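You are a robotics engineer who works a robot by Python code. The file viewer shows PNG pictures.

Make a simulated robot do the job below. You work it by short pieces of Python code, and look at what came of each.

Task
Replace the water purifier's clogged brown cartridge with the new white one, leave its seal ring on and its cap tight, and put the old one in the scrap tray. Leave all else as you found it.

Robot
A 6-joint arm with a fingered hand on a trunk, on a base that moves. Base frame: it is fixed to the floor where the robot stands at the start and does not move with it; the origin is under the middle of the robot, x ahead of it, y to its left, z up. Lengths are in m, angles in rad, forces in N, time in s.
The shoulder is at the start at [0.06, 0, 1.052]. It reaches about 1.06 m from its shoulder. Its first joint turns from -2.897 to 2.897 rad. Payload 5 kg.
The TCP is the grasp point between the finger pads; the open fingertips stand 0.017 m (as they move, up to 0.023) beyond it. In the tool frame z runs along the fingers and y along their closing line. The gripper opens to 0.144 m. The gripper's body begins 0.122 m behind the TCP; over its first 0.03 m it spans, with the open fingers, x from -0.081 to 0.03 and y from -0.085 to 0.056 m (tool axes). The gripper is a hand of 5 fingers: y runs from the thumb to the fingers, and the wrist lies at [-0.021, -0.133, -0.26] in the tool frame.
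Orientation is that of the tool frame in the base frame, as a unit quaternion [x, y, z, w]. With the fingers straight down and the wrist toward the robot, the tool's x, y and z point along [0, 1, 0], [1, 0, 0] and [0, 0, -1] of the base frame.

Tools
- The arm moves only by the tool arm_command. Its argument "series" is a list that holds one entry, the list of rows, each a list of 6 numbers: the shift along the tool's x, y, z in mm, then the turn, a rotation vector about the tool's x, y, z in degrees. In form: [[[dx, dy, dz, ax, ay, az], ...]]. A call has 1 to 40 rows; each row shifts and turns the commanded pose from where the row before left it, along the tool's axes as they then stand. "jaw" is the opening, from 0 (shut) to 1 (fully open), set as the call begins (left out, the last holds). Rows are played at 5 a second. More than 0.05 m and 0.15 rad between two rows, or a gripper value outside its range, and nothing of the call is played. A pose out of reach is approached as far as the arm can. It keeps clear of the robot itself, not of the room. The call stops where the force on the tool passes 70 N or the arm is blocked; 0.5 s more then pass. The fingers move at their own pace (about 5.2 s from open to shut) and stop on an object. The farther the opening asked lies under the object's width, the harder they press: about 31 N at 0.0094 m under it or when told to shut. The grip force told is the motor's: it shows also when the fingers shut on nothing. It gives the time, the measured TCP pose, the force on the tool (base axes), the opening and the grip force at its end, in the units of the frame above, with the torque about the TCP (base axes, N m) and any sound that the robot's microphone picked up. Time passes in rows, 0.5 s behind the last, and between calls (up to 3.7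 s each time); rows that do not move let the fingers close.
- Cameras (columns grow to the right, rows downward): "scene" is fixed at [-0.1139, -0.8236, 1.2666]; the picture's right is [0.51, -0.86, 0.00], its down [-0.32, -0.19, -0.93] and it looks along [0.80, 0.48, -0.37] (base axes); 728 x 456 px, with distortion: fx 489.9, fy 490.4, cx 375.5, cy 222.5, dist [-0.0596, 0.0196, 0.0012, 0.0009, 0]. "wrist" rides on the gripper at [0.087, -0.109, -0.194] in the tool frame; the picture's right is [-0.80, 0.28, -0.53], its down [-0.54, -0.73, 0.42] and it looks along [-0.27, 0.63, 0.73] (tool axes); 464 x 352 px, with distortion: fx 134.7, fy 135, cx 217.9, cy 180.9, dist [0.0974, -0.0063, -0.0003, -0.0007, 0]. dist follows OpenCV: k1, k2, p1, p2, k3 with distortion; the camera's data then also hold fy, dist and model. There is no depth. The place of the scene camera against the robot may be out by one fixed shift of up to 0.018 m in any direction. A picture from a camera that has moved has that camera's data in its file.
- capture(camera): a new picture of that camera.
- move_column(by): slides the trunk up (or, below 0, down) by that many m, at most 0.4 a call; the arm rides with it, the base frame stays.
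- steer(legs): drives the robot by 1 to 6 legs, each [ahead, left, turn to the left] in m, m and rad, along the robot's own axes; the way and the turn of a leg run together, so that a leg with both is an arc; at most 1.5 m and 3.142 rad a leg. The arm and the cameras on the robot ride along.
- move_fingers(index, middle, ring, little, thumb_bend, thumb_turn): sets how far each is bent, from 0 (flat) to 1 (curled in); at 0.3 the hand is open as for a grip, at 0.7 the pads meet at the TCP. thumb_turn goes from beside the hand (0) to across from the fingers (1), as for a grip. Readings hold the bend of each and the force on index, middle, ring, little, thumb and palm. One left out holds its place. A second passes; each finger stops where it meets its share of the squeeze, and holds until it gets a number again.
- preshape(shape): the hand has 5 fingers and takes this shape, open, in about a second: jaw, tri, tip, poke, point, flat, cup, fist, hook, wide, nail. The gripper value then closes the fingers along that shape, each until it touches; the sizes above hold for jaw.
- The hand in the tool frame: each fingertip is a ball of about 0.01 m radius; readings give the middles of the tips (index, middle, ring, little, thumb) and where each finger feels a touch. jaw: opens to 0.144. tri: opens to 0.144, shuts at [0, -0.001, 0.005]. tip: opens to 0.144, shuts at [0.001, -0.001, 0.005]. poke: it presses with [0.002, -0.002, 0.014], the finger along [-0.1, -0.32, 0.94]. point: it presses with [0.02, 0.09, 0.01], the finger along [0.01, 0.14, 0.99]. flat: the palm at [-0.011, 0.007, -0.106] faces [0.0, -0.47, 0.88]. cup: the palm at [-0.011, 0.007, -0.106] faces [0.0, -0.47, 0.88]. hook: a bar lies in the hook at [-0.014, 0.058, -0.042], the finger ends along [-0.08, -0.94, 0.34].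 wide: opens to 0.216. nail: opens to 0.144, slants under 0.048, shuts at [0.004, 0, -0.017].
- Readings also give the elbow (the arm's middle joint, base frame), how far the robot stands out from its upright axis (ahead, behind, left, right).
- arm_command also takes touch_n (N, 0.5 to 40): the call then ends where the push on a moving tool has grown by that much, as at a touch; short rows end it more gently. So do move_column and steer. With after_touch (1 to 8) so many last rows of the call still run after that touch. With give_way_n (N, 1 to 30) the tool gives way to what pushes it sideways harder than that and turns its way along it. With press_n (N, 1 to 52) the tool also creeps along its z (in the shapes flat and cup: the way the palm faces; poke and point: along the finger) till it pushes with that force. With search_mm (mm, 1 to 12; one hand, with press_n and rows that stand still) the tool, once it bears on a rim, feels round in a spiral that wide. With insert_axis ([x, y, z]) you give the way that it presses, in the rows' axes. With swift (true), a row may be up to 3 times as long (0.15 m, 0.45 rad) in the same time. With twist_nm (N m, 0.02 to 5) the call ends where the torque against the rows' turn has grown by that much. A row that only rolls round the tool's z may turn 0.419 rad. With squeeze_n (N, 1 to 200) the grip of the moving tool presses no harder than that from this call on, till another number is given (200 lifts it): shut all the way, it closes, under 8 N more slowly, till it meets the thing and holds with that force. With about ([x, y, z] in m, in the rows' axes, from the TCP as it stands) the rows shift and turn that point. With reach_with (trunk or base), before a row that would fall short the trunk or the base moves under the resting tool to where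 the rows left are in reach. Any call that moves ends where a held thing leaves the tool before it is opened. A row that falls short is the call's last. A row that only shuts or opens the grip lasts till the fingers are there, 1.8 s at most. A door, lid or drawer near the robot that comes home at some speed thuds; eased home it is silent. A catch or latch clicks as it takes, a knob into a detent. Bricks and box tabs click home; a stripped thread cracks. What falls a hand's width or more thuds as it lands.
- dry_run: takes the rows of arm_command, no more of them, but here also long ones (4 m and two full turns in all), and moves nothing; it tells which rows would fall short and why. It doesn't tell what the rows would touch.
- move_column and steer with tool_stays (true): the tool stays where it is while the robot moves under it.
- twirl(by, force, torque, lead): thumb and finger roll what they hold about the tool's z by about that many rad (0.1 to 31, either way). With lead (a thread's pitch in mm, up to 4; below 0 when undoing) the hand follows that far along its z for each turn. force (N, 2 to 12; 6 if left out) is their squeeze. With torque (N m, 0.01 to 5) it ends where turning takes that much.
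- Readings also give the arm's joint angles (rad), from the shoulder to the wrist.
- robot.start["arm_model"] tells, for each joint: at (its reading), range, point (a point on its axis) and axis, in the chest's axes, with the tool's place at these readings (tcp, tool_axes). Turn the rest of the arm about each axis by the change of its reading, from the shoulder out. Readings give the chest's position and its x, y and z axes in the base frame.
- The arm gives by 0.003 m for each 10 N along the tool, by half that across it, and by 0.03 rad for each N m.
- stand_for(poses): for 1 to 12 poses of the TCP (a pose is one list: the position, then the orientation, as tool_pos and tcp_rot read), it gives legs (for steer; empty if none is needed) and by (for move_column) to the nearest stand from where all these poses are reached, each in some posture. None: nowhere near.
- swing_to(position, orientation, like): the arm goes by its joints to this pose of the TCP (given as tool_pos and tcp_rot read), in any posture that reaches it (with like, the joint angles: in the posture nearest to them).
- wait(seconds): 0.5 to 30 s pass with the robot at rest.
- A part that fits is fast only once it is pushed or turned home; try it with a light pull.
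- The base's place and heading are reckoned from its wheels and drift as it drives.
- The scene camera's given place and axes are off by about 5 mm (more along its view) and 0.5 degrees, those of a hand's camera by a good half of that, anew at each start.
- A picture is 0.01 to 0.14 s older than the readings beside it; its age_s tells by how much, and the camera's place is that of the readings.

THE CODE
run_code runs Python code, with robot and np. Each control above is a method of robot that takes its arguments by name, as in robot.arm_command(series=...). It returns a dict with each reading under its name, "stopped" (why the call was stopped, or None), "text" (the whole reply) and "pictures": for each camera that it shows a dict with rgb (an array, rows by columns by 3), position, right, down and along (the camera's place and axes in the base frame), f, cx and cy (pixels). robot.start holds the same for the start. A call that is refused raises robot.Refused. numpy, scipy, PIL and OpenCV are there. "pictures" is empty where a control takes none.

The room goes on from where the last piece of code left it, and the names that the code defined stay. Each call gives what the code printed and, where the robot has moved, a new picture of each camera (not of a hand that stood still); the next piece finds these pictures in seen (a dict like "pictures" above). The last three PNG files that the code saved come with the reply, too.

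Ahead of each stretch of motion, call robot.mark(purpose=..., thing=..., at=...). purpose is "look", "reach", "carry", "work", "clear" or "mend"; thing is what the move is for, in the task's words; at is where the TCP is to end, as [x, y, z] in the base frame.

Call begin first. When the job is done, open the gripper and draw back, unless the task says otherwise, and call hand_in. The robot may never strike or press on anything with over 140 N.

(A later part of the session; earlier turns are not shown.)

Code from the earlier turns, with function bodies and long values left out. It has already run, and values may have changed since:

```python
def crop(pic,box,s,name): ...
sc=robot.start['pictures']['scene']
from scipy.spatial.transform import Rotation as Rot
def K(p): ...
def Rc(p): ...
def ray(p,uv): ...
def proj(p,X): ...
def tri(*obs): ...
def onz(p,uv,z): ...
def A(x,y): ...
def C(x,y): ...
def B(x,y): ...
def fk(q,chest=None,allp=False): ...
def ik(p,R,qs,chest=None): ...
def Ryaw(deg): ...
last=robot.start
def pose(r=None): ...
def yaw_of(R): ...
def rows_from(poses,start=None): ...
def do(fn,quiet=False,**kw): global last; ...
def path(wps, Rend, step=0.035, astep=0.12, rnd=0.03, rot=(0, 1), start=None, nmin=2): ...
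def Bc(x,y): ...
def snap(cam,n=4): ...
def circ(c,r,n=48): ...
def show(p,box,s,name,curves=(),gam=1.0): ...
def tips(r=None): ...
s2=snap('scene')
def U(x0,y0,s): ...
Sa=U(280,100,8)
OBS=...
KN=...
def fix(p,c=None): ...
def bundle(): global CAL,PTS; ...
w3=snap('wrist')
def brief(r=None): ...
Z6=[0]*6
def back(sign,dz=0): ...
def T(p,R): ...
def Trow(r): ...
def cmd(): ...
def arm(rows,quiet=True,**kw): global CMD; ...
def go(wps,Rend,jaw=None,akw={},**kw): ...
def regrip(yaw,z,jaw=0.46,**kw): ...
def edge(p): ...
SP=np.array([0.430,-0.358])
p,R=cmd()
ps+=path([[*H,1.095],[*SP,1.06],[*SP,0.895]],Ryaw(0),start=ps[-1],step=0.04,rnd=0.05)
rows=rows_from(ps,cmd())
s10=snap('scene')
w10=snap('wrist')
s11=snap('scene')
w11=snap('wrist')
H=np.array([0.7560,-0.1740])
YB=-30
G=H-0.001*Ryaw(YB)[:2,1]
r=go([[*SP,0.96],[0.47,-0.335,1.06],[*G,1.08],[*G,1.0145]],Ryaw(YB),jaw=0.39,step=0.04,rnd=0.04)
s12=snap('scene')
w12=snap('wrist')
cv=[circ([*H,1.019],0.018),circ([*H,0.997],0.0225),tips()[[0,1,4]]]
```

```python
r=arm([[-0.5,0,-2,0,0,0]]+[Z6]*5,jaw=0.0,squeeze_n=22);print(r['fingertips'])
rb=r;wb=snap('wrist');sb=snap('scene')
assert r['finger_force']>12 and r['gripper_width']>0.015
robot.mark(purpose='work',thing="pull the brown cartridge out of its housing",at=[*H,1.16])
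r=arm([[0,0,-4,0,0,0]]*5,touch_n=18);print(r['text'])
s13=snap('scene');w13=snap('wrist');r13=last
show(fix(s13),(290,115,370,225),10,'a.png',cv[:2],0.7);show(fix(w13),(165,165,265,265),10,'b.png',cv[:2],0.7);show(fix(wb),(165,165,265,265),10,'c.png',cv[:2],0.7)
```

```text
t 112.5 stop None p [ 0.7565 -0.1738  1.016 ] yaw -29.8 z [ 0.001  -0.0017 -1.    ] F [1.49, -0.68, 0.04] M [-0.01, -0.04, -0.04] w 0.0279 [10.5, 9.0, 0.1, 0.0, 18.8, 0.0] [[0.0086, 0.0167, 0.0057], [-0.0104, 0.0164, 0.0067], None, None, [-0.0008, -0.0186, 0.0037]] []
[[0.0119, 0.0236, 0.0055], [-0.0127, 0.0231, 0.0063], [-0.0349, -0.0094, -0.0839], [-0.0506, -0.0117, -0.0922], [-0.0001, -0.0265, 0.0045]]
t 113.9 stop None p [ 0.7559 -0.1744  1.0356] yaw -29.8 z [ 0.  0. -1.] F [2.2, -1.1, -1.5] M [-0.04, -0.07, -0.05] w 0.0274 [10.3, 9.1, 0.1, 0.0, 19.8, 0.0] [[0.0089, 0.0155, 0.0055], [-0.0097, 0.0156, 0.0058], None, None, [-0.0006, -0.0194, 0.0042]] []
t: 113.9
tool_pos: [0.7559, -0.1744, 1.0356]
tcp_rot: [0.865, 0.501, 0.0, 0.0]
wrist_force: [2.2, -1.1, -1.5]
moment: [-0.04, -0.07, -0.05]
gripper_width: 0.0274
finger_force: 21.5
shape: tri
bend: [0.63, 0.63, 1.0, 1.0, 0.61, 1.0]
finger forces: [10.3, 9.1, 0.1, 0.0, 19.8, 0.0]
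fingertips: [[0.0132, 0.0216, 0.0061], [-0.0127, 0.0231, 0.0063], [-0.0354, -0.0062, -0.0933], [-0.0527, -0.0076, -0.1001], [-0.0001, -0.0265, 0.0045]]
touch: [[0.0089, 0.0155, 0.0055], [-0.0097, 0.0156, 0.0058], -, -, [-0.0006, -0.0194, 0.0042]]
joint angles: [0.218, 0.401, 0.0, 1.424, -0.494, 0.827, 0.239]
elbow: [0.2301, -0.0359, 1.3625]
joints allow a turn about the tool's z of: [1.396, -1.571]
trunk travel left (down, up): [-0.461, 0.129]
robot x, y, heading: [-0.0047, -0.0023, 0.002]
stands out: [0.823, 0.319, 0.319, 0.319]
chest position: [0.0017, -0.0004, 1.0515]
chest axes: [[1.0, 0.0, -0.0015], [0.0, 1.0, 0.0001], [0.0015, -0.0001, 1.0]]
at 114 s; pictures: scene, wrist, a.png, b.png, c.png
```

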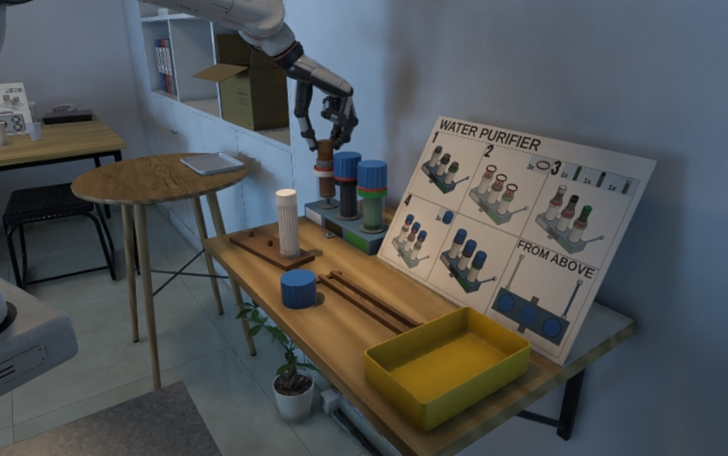

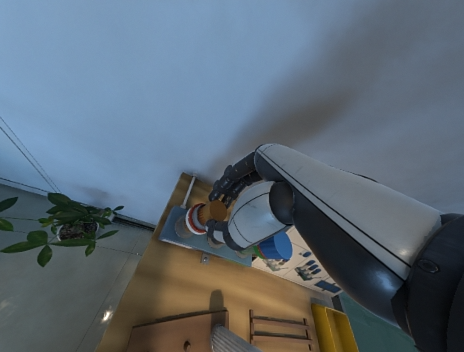

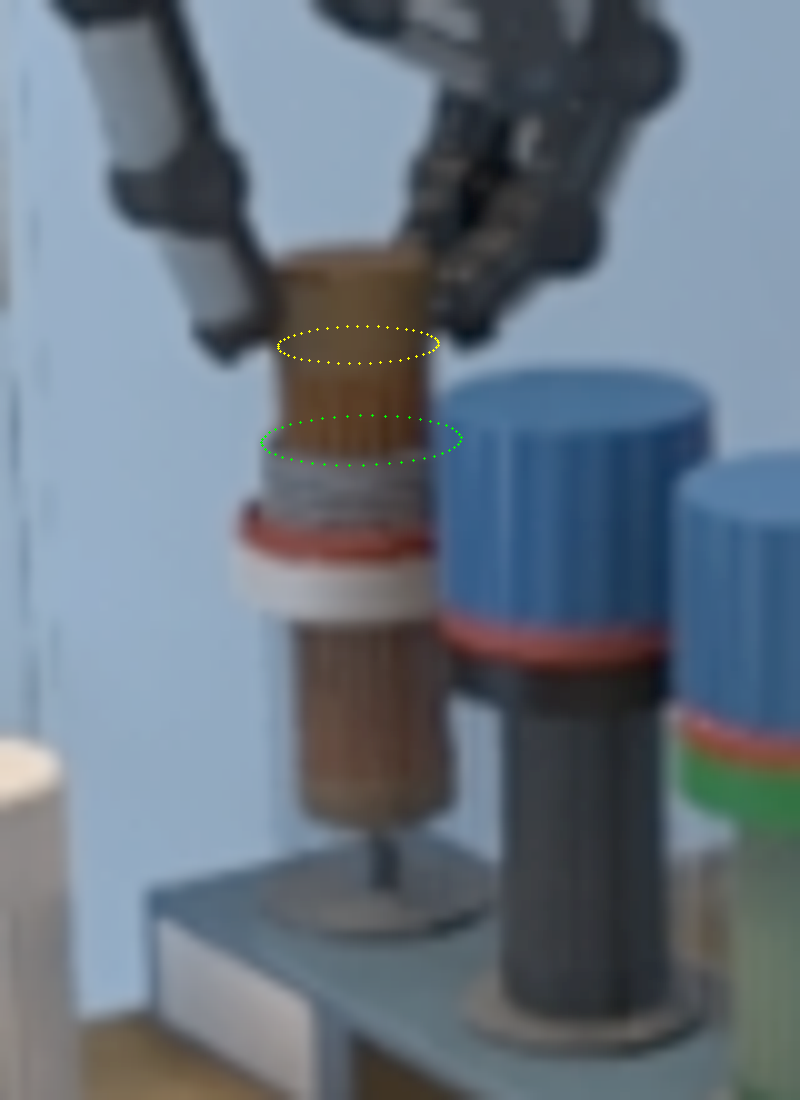

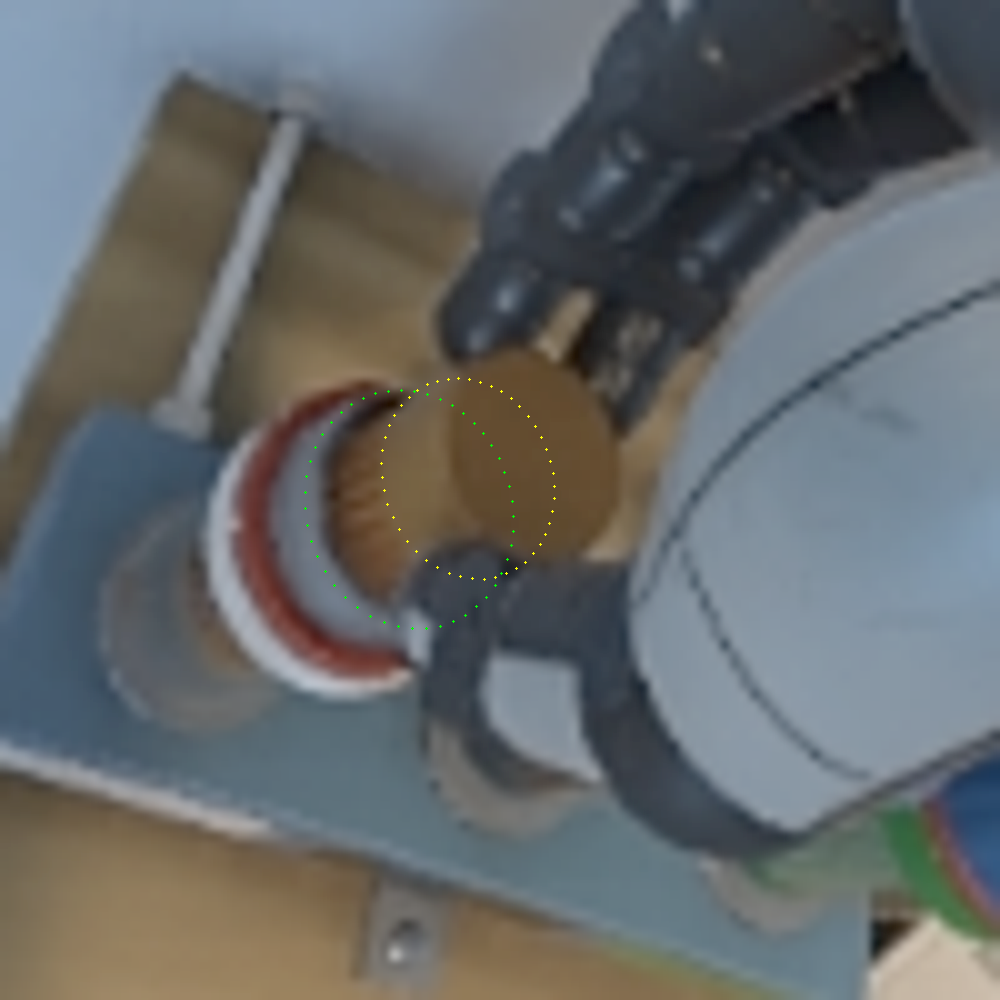

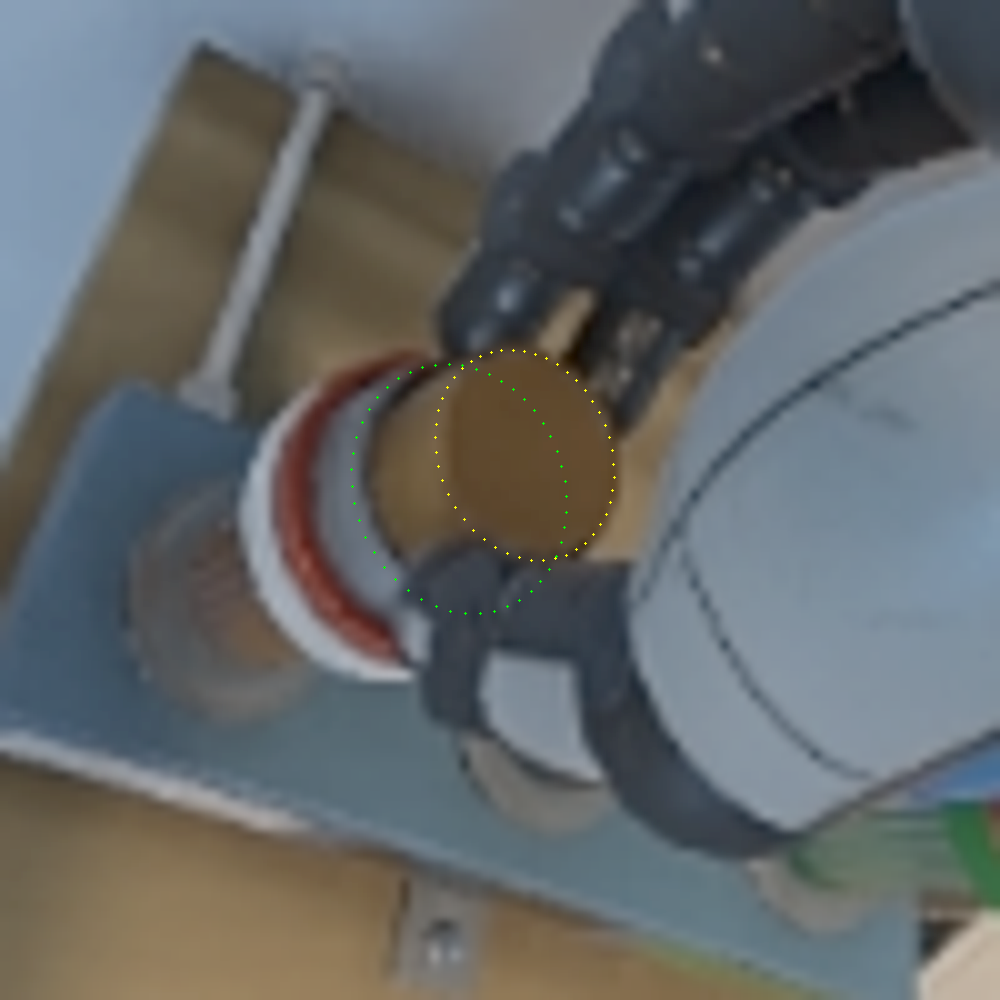

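```python
tc=np.array([onz(fix(sc),B(*u),0.892) for u in [(420,618),(122,358),(635,130),(955,318)]]);print(tc,tc.mean(0),onz(fix(sc),B(425,758),0.849))
TR=tc.mean(0)[:2]
robot.mark(purpose='carry',thing="old brown cartridge to the scrap tray",at=[*TR,0.985])
p,R=cmd();p=p+0.0012*R[:,1]
ps=[(p+[0,0,dz],R) for dz in (0.005,0.015,0.03,0.048,0.066,0.084,0.102,0.12)]
q=path([[*p[:2],1.19],[0.60,-0.29,1.18],[*TR,1.11],[*TR,1.0]],Ryaw(-45),start=ps[-1],step=0.036,rnd=0.05)
ps+=q[1:]
rows=rows_from(ps,cmd());print(len(rows),robot.dry_run(series=[rows])['text'])
r=arm(rows)
s14=snap('scene');w14=snap('wrist');r14=last
def heldc(z,rad,r=None,off=(0,-0.001)):
    p,R=pose(r);return p+circ([*off,z],rad)@R.T
cv2=[heldc(-0.004,0.018),heldc(0.127,0.016),tc]
show(fix(s14),(340,180,560,450),4,'a.png',cv2,0.7);show(fix(w14),(110,130,290,310),6,'b.png',cv2,0.7)
```

```text
[[ 0.2794 -0.6574  0.892 ]
 [ 0.3239 -0.5514  0.892 ]
 [ 0.4962 -0.622   0.892 ]
 [ 0.4519 -0.7289  0.892 ]] [ 0.3878 -0.6399  0.892 ] [ 0.283 -0.659  0.849]
33 every row is in reach
fingertips at the last pose, as now bent (base frame): [[0.413, -0.645, 0.993], [0.396, -0.665, 0.993], [0.359, -0.66, 1.092], [0.345, -0.671, 1.099], [0.369, -0.62, 0.995]]
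t 121.5 stop None p [ 0.3873 -0.6395  0.9985] yaw -45.0 z [-0.0029 -0.0034 -1.    ] F [0.9, 0.2, -1.0] M [0.02, -0.05, 0.02] w 0.0266 [11.2, 8.9, 0.1, 0.0, 20.5, 0.0] [[0.0094, 0.0158, 0.0064], [-0.0092, 0.0162, 0.0057], None, None, [-0.0004, -0.019, 0.0042]] []
Traceback (most recent call last):
  File "code27", line 15, in <module>
    show(fix(s14),(340,180,560,450),4,'a.png',cv2,0.7);show(fix(w14),(110,130,290,310),6,'b.png',cv2,0.7)
    ~~~~^^^^^^^^^^^^^^^^^^^^^^^^^^^^^^^^^^^^^^^^^^^^^^
  File "code6", line 12, in show
    for u,v in proj(p,c): cv2.circle(im,(int(round((u-box[0]+.5)*s-.5)),int(round((v-box[1]+.5)*s-.5))),1 if len(np.atleast_2d(c))>6 else 3,cols[i%5],-1)
               ~~~~^^^^^
  File "code2", line 11, in proj
    uv,_=cv2.projectPoints(c,np.zeros(3),np.zeros(3),K(p),np.array(p['dist'],float)); return uv[:,0]
         ^^^^^^^^^^^^^^^^^
AttributeError: 'list' object has no attribute 'projectPoints'
at 122 s; pictures: scene, wrist
```

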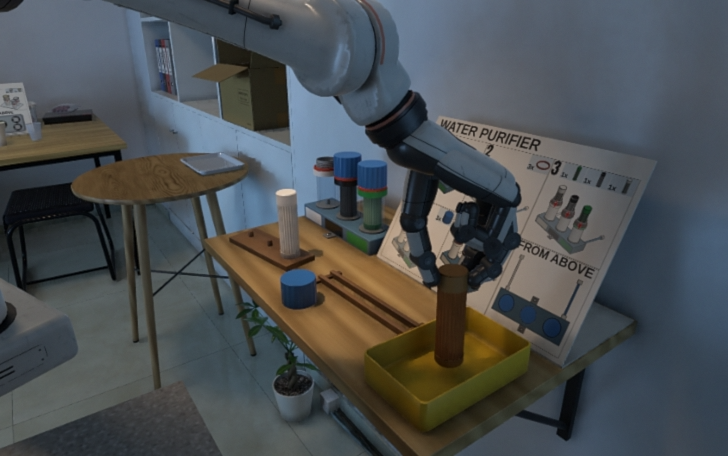

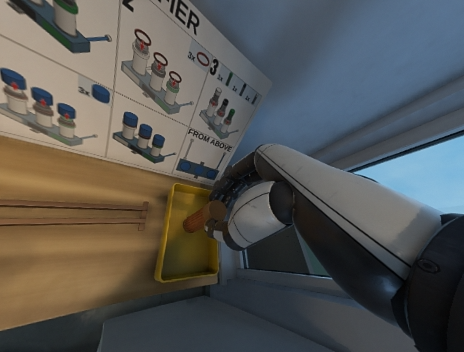

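```python
import cv2
cc=[heldc(-0.004,0.018),heldc(0.127,0.016),tc]
show(fix(s14),(340,220,560,450),4,'a.png',cc,0.7);show(fix(w14),(140,160,260,290),8,'b.png',cc,0.7)
r=arm([[0,0,4.5,0,0,0]]*3+[[0,0,2.5,0,0,0]]*7,touch_n=3.5)
s15=snap('scene');show(fix(s15),(340,220,560,450),4,'c.png',[heldc(-0.004,0.018),heldc(0.127,0.016)],0.7)
```

```text
t 123.5 stop stopped in row 7: the force on the tool changed by as much as was asked; the commanded pose now lies on the row's line, as far along as the tool got p [ 0.3883 -0.64    0.9801] yaw -45.0 z [-0.0029 -0.0034 -1.    ] F [0.2, -0.2, 0.0] M [0.02, -0.01, 0.01] w 0.0266 [11.2, 9.1, 0.0, 0.0, 20.5, 0.0] [[0.0101, 0.0156, 0.0063], [-0.0088, 0.0161, 0.0056], None, None, [-0.0013, -0.0189, 0.0042]] []
at 124 s; pictures: scene, wrist, a.png, b.png, c.png
```

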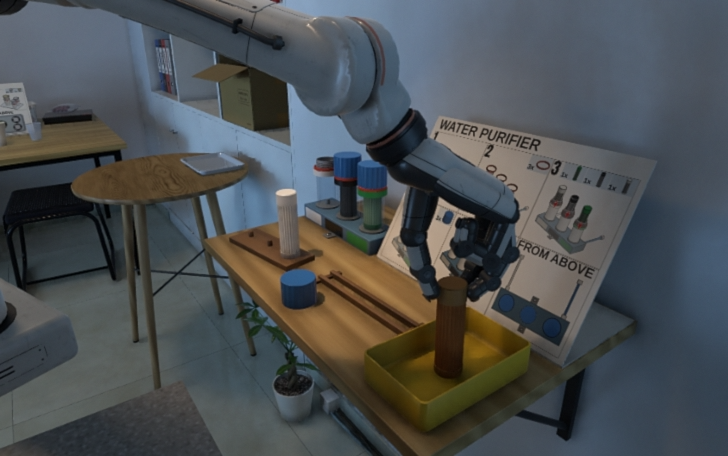

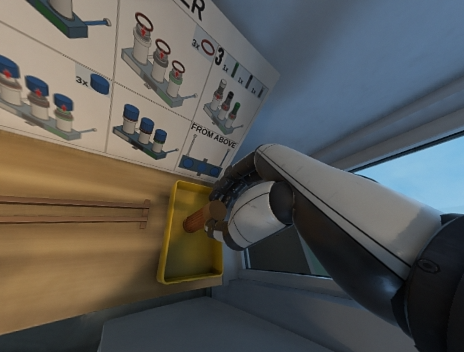

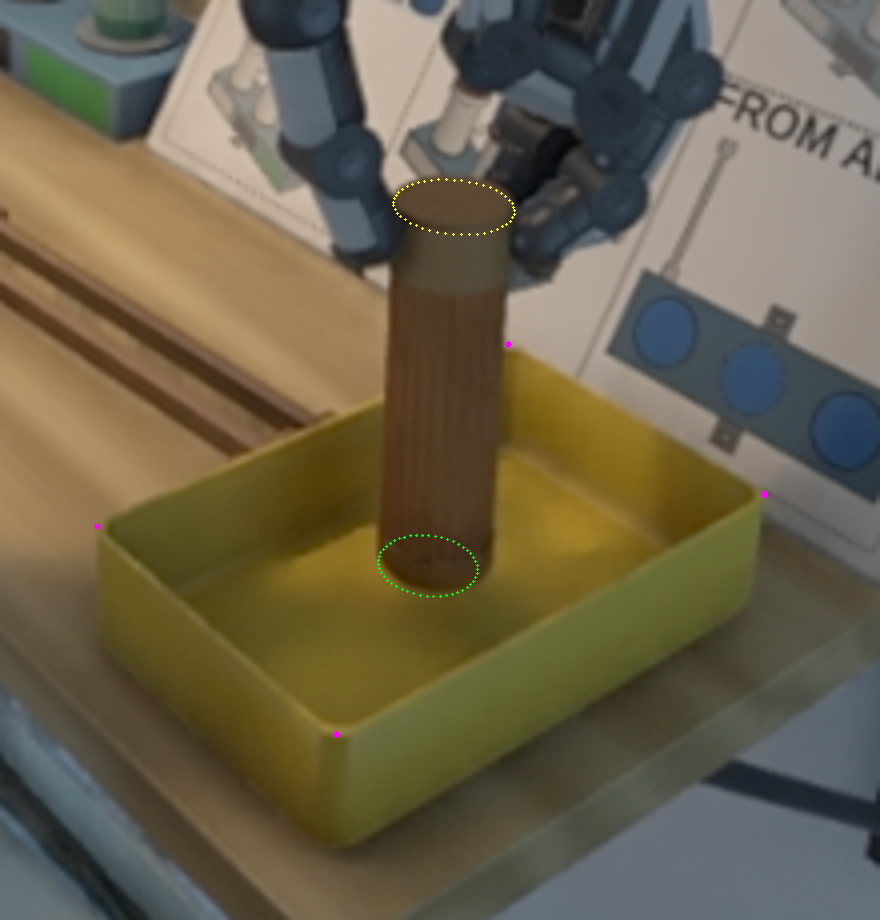

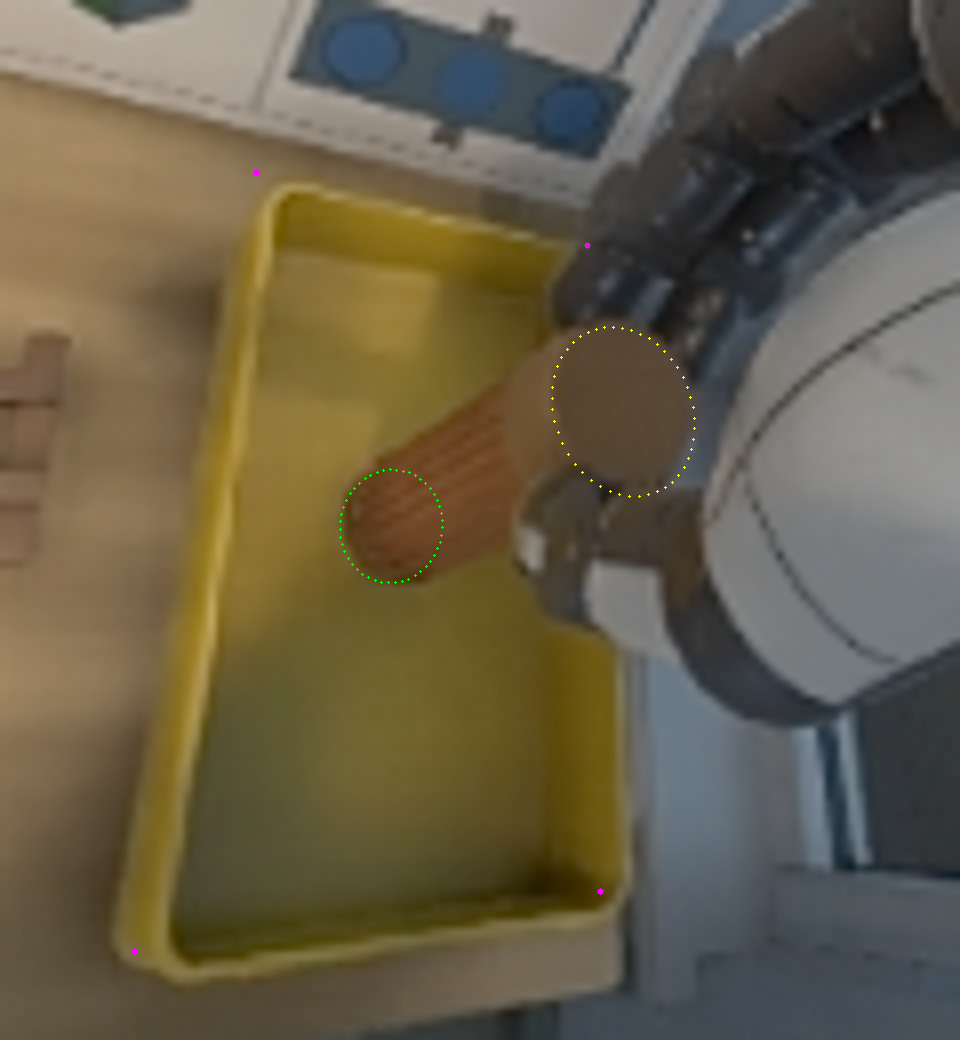

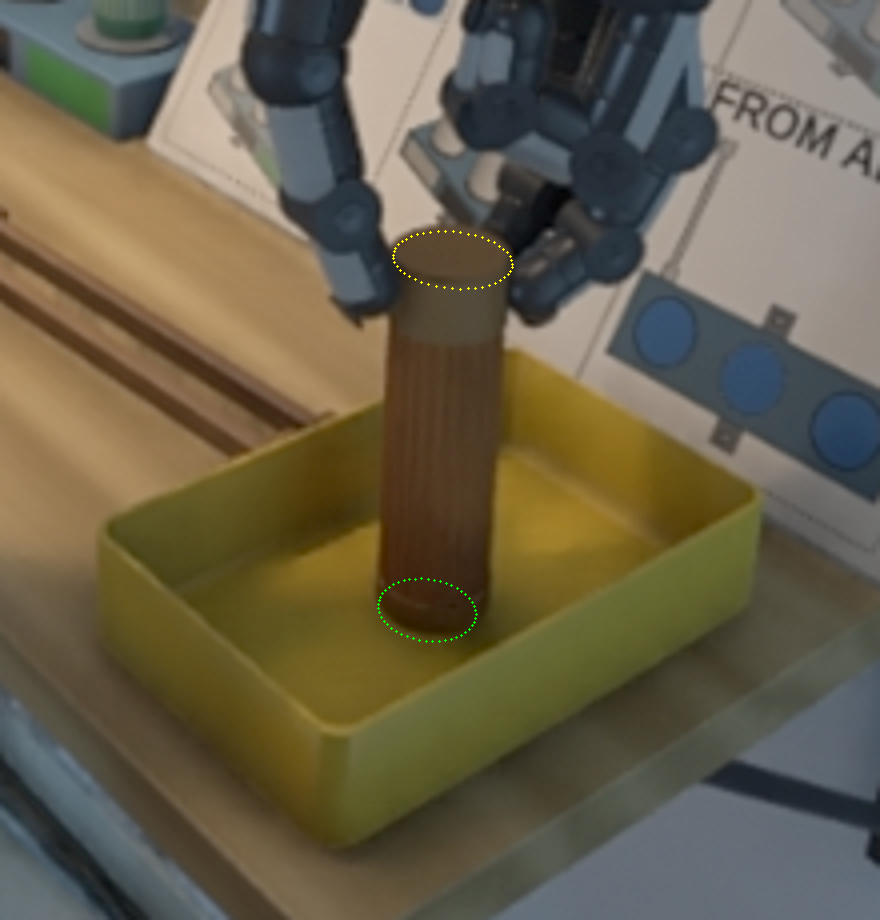

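```python
OBS['white']+=[(w11,U(150,0,7)(467,564)),(w3,U(165,150,8)(1040,914))]
OBS['peg2']+=[(w11,U(150,0,7)(60,806))]
OBS['base']+=[(w11,U(150,0,7)(194,416))]
OBS['bn']+=[(w11,U(150,0,7)(250,1128))]
KN.append((s2,Sa(368,374),np.array([0.7565,-0.1742,1.0245]),0.5))
bundle()
W=PTS['white'][:2].copy()
robot.mark(purpose='clear',thing="old cartridge, left in the scrap tray",at=[*TR,1.04])
r=arm([Z6],jaw=0.39)
assert r['gripper_width']>0.05
G=W+0.0005*Ryaw(YB)[:2,1]
robot.mark(purpose='reach',thing="new white cartridge",at=[*G,0.9865])
r=go([[*TR,1.06],[*G,1.06],[*G,0.9865]],Ryaw(YB),step=0.04,rnd=0.04)
s16=snap('scene');w16=snap('wrist');r16=last
cc=[circ([*W,0.991],0.018),circ([*W,0.86],0.016),tips()[[0,1,4]]]
show(fix(s16),(240,150,350,280),8,'a.png',cc,0.7);show(fix(w16),(165,165,265,265),10,'b.png',cc,0.7)
```

```text
[ 0.0068 -0.0077 -0.0031  0.0004  0.0046  0.0076 -0.0013 -0.002  -0.0017  0.0029 -0.0016  0.0008] rms 0.4531193808407454 max 1.577189451852945
cap1 [ 0.7568 -0.1731  1.0242] [0.0011 0.001  0.001 ]
cap2 [ 0.7204 -0.2569  1.0251] [0.0031 0.0019 0.0016]
cap3 [ 0.6865 -0.3395  1.025 ] [0.003  0.0016 0.0015]
white [ 0.5376 -0.2445  0.9905] [0.001  0.0009 0.0009]
peg1 [ 0.5661 -0.1128  0.8662] [0.0014 0.0013 0.0013]
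peg2 [ 0.5518 -0.1795  0.867 ] [0.0013 0.0012 0.0012]
bfl [ 0.5389 -0.0754  0.8592] [0.0014 0.0014 0.0013]
bfr [ 0.6068 -0.0882  0.8595] [0.0013 0.0013 0.0013]
base [ 0.7401 -0.1193  0.8825] [0.0013 0.0011 0.0011]
bn [ 0.5003 -0.2672  0.8585] [0.0015 0.0011 0.0017]
t 125.2 stop None p [ 0.3883 -0.64    0.98  ] yaw -45.0 z [-0.0029 -0.0034 -1.    ] F [-0.13, -0.07, 0.17] M [-0.01, -0.04, 0.0] w 0.0566 [0.0, 0.1, 0.0, 0.0, 0.0, 0.1] None []
t 129.9 stop None p [ 0.54   -0.2434  0.9861] yaw -30.1 z [-0.0045 -0.0003 -1.    ] F [0.7, -0.2, 0.0] M [0.01, -0.01, -0.03] w 0.0566 [0.1, 0.0, 0.0, 0.1, 0.0, 0.0] None []
at 130 s; pictures: scene, wrist, a.png, b.png
```

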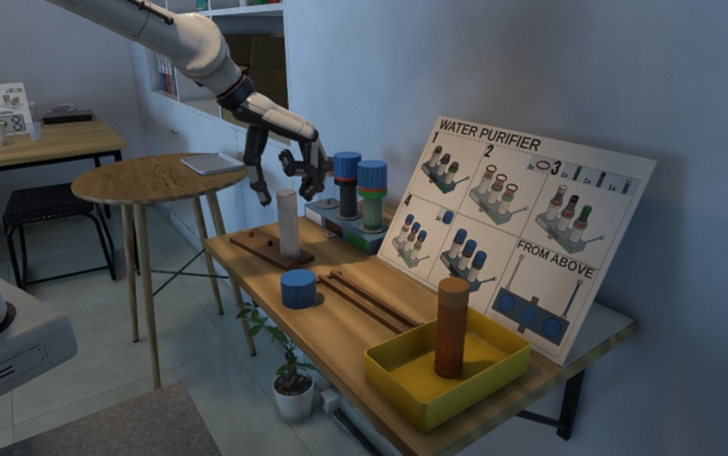

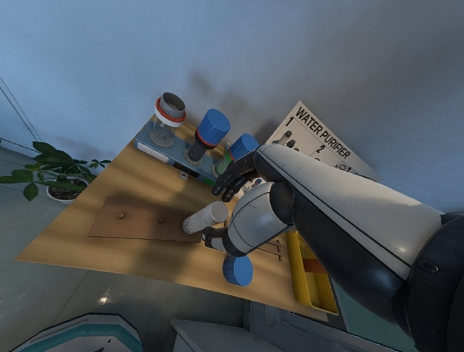

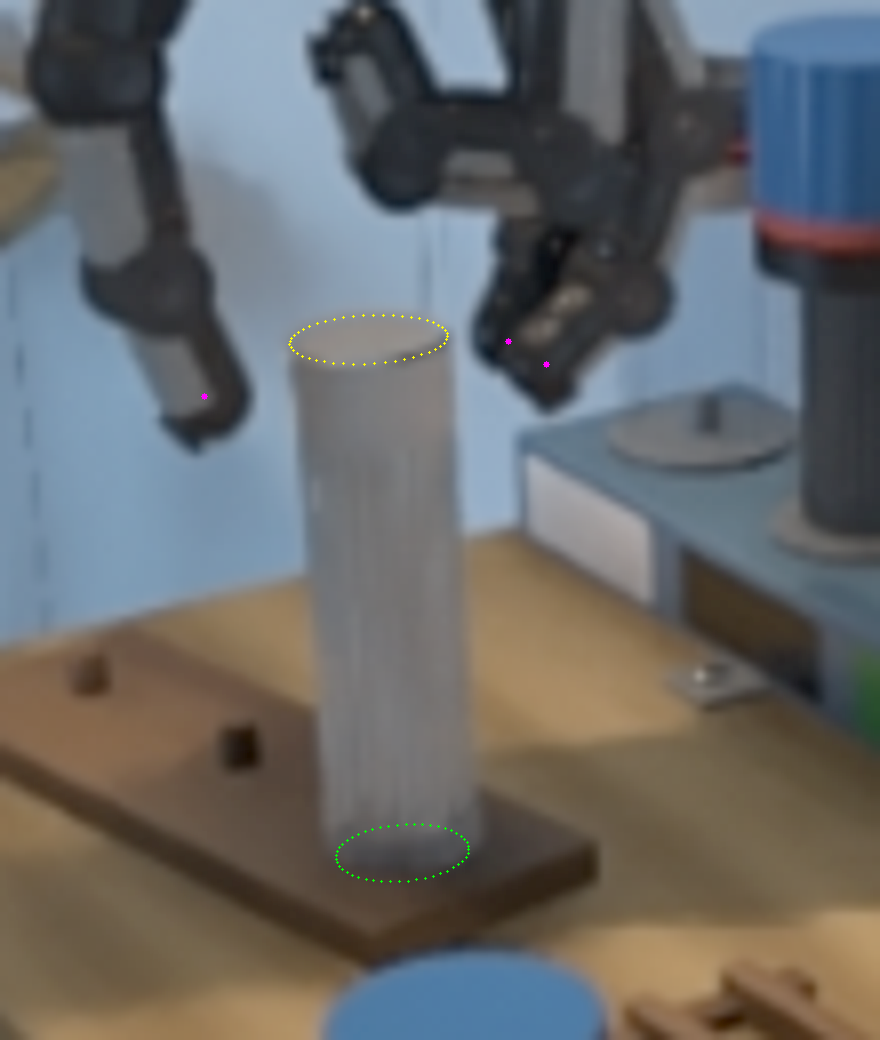

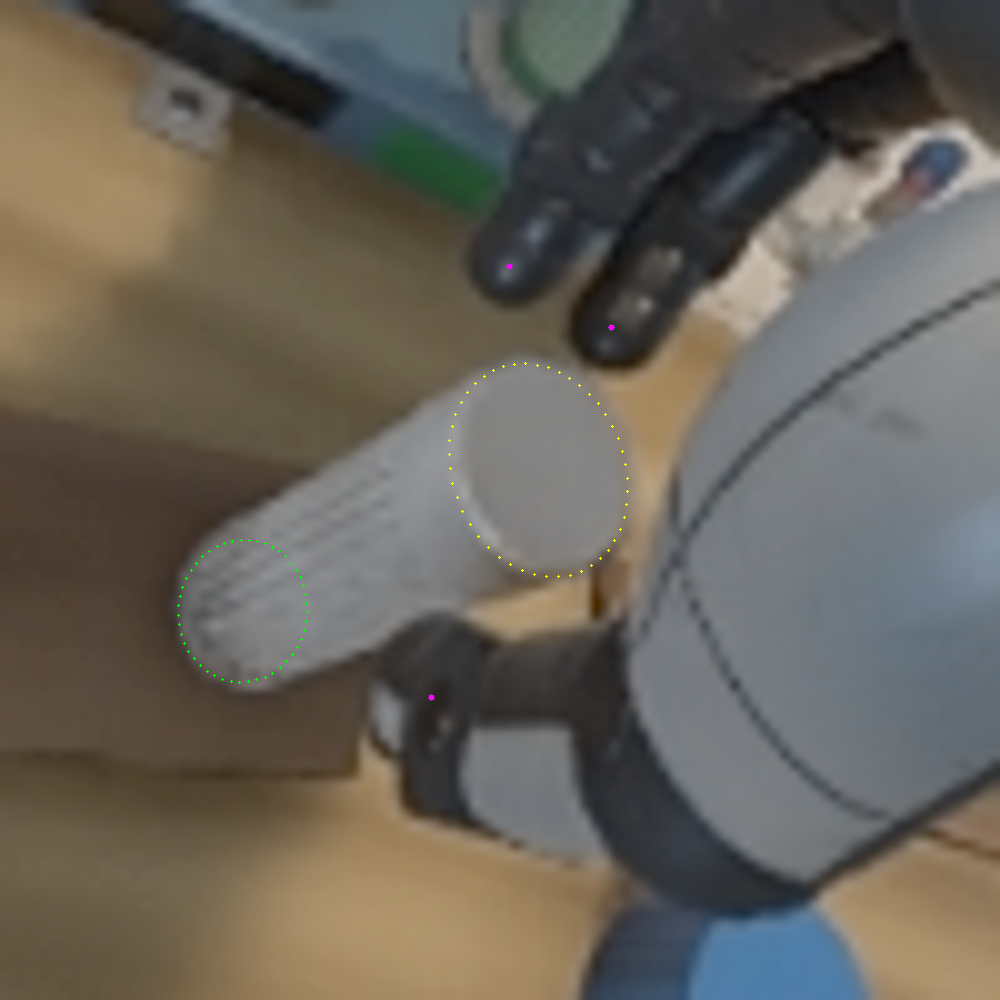

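```python
r=arm([[-1.5,0,0,0,0,0]]+[Z6]*5,jaw=0.0,squeeze_n=25);print(r['fingertips'])
rw=r;ww=snap('wrist');sw=snap('scene')
assert r['finger_force']>12 and r['gripper_width']>0.02
G=H+0.001*Ryaw(YB)[:2,1]
robot.mark(purpose='carry',thing="new white cartridge into the open housing",at=[*G,1.015])
p,R=cmd()
ps=[(p+[0,0,dz],R) for dz in (0.003,0.009,0.018)]
q=path([[*p[:2],1.16],[*G,1.175],[*G,1.137]],Ryaw(YB),start=ps[-1],step=0.032,rnd=0.07)
ps+=q[1:];print(np.array([a for a,_ in ps]))
r=arm(rows_from(ps,cmd()))
s17=snap('scene');w17=snap('wrist');r17=last
cc=[heldc(-0.004,0.018),heldc(0.120,0.018),circ([*H,0.997],0.0225)]
show(fix(s17),(285,80,365,190),10,'a.png',cc,0.7);show(fix(w17),(160,180,240,260),12,'b.png',cc,0.7);show(fix(w17),(160,180,240,260),12,'c.png',[],0.7)
```

```text
t 131.6 stop None p [ 0.5389 -0.2449  0.9869] yaw -30.1 z [-0.0045 -0.0003 -1.    ] F [-0.21, 0.06, 0.07] M [-0.02, 0.0, 0.01] w 0.0306 [11.0, 9.1, 0.0, 0.1, 21.4, 0.0] [[0.0081, 0.0171, 0.0057], [-0.0102, 0.018, 0.0053], None, None, [0.0013, -0.0172, 0.0042]] []
[[0.0133, 0.0231, 0.0062], [-0.0125, 0.0257, 0.005], [-0.0355, -0.0093, -0.0835], [-0.0513, -0.0108, -0.0921], [0.0004, -0.0257, 0.0037]]
[[ 0.5373 -0.246   0.9895]
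 [ 0.5373 -0.246   0.9955]
 [ 0.5373 -0.246   1.0045]
 [ 0.5373 -0.246   1.0234]
 [ 0.5373 -0.246   1.047 ]
 [ 0.5373 -0.246   1.0773]
 [ 0.5386 -0.2456  1.1074]
 [ 0.5482 -0.2424  1.1357]
 [ 0.5694 -0.2355  1.1555]
 [ 0.5969 -0.2266  1.1637]
 [ 0.6256 -0.2173  1.166 ]
 [ 0.6543 -0.2079  1.168 ]
 [ 0.683  -0.1986  1.17  ]
 [ 0.7117 -0.1892  1.1713]
 [ 0.7403 -0.1799  1.169 ]
 [ 0.7569 -0.1745  1.1559]
 [ 0.7569 -0.1745  1.1417]
 [ 0.7569 -0.1745  1.137 ]]
t 136.0 stop None p [ 0.7581 -0.1736  1.1374] yaw -30.1 z [-0.0045 -0.0003 -1.    ] F [1.0, 0.1, -0.4] M [0.01, 0.0, -0.01] w 0.0283 [11.7, 10.4, 0.0, 0.1, 23.2, 0.2] [[0.0102, 0.0163, 0.0059], [-0.009, 0.018, 0.0054], None, None, [0.0007, -0.0184, 0.0035]] []
at 136 s; pictures: scene, wrist, a.png, b.png, c.png
```

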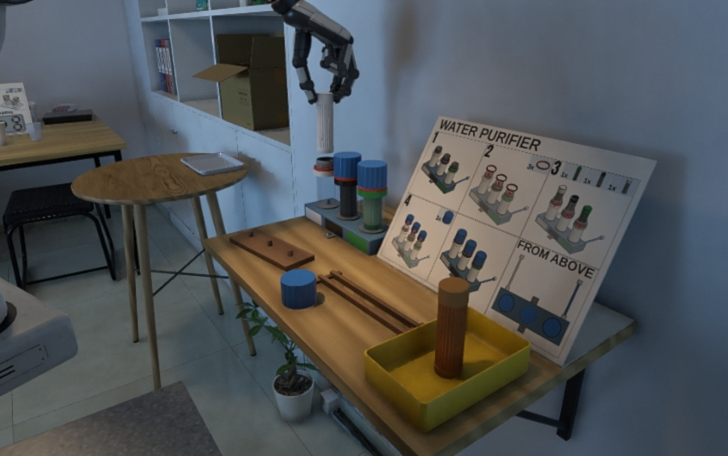

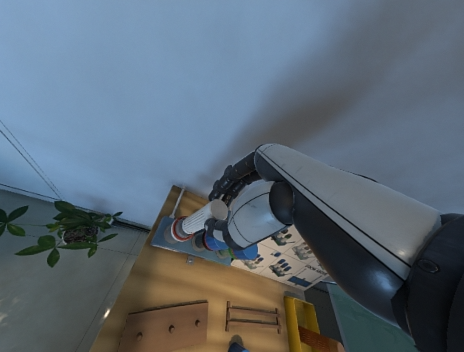

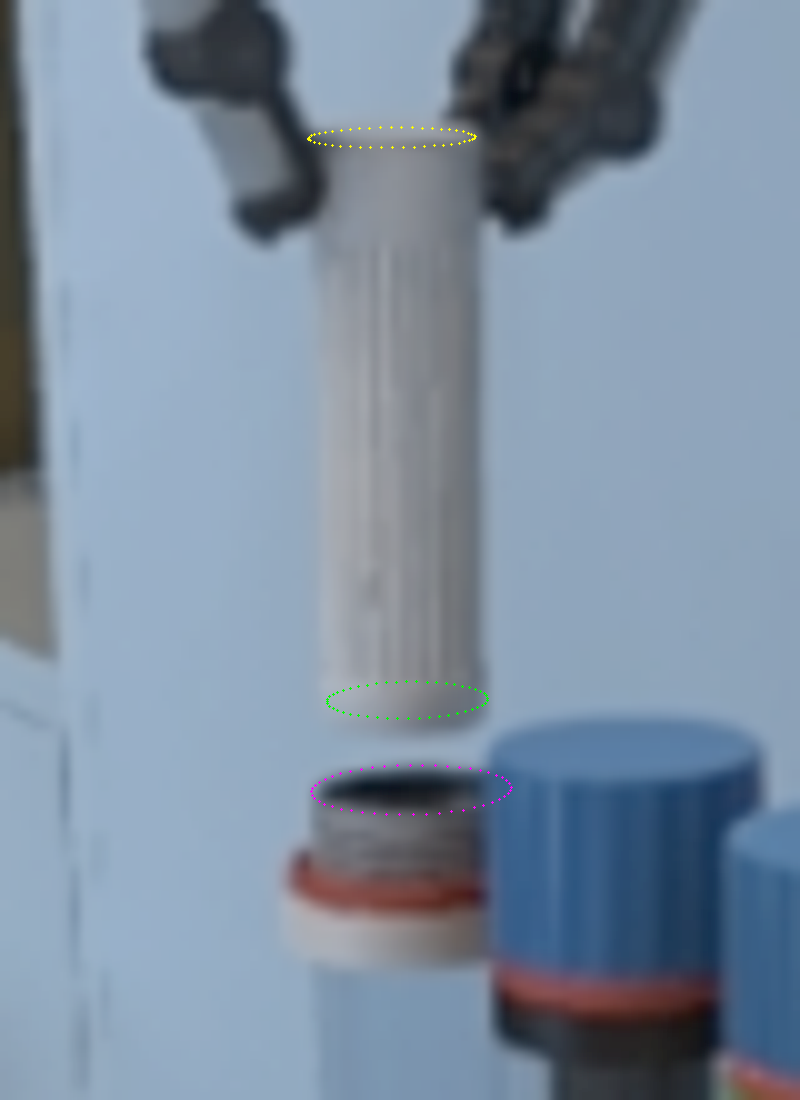

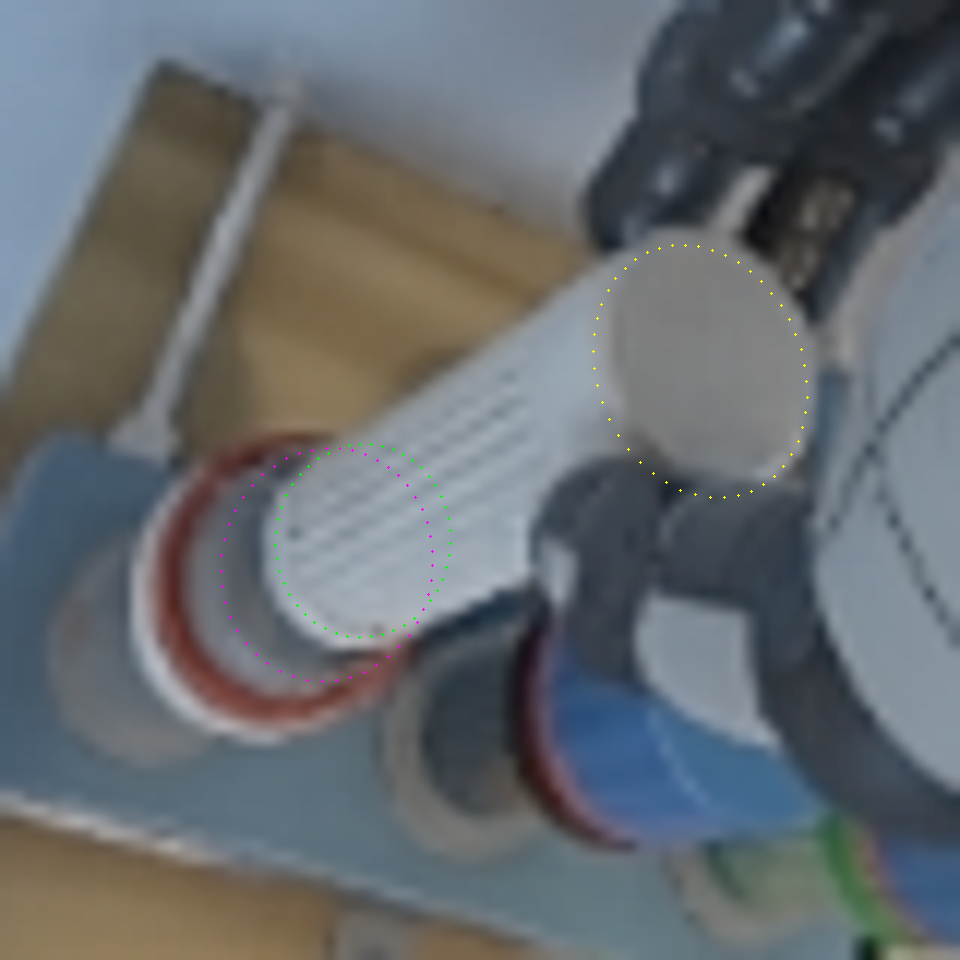

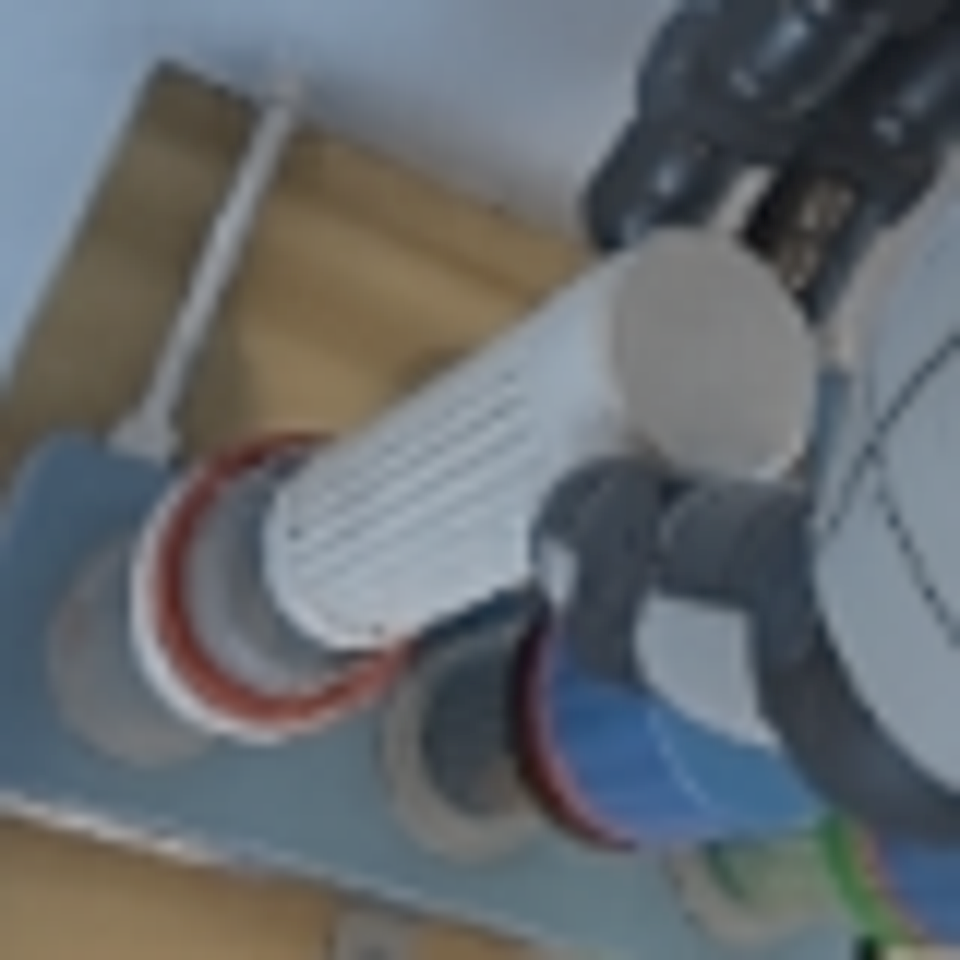

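```python
p,R=cmd()
R2=R@Rot.from_rotvec(np.radians([-1.0,0,0])).as_matrix();p2=p+R@np.array([-0.0015,-0.001,0])
ps=[(p2-[0,0,0.002],R2)]+[(np.r_[p2[:2],z],R2) for z in np.arange(1.130,1.034,-0.005)]
r=arm(rows_from(ps,cmd()),touch_n=7)
s18=snap('scene');w18=snap('wrist');r18=last
cc=[heldc(-0.004,0.018),heldc(0.120,0.018),circ([*H,0.997],0.0225)]
show(fix(s18),(285,110,365,225),10,'a.png',cc[2:],0.7);show(fix(w18),(160,180,240,260),12,'b.png',cc[2:],0.7)
```

```text
t 140.6 stop None p [ 0.7555 -0.1741  1.0358] yaw -30.1 z [ 0.0119 -0.0047 -0.9999] F [-0.6, 1.0, -0.8] M [0.01, 0.01, 0.01] w 0.0282 [11.7, 10.2, 0.0, 0.0, 22.8, 0.0] [[0.0101, 0.0162, 0.006], [-0.0092, 0.0188, 0.0054], None, None, [0.0011, -0.0183, 0.0036]] []
at 141 s; pictures: scene, wrist, a.png, b.png
```

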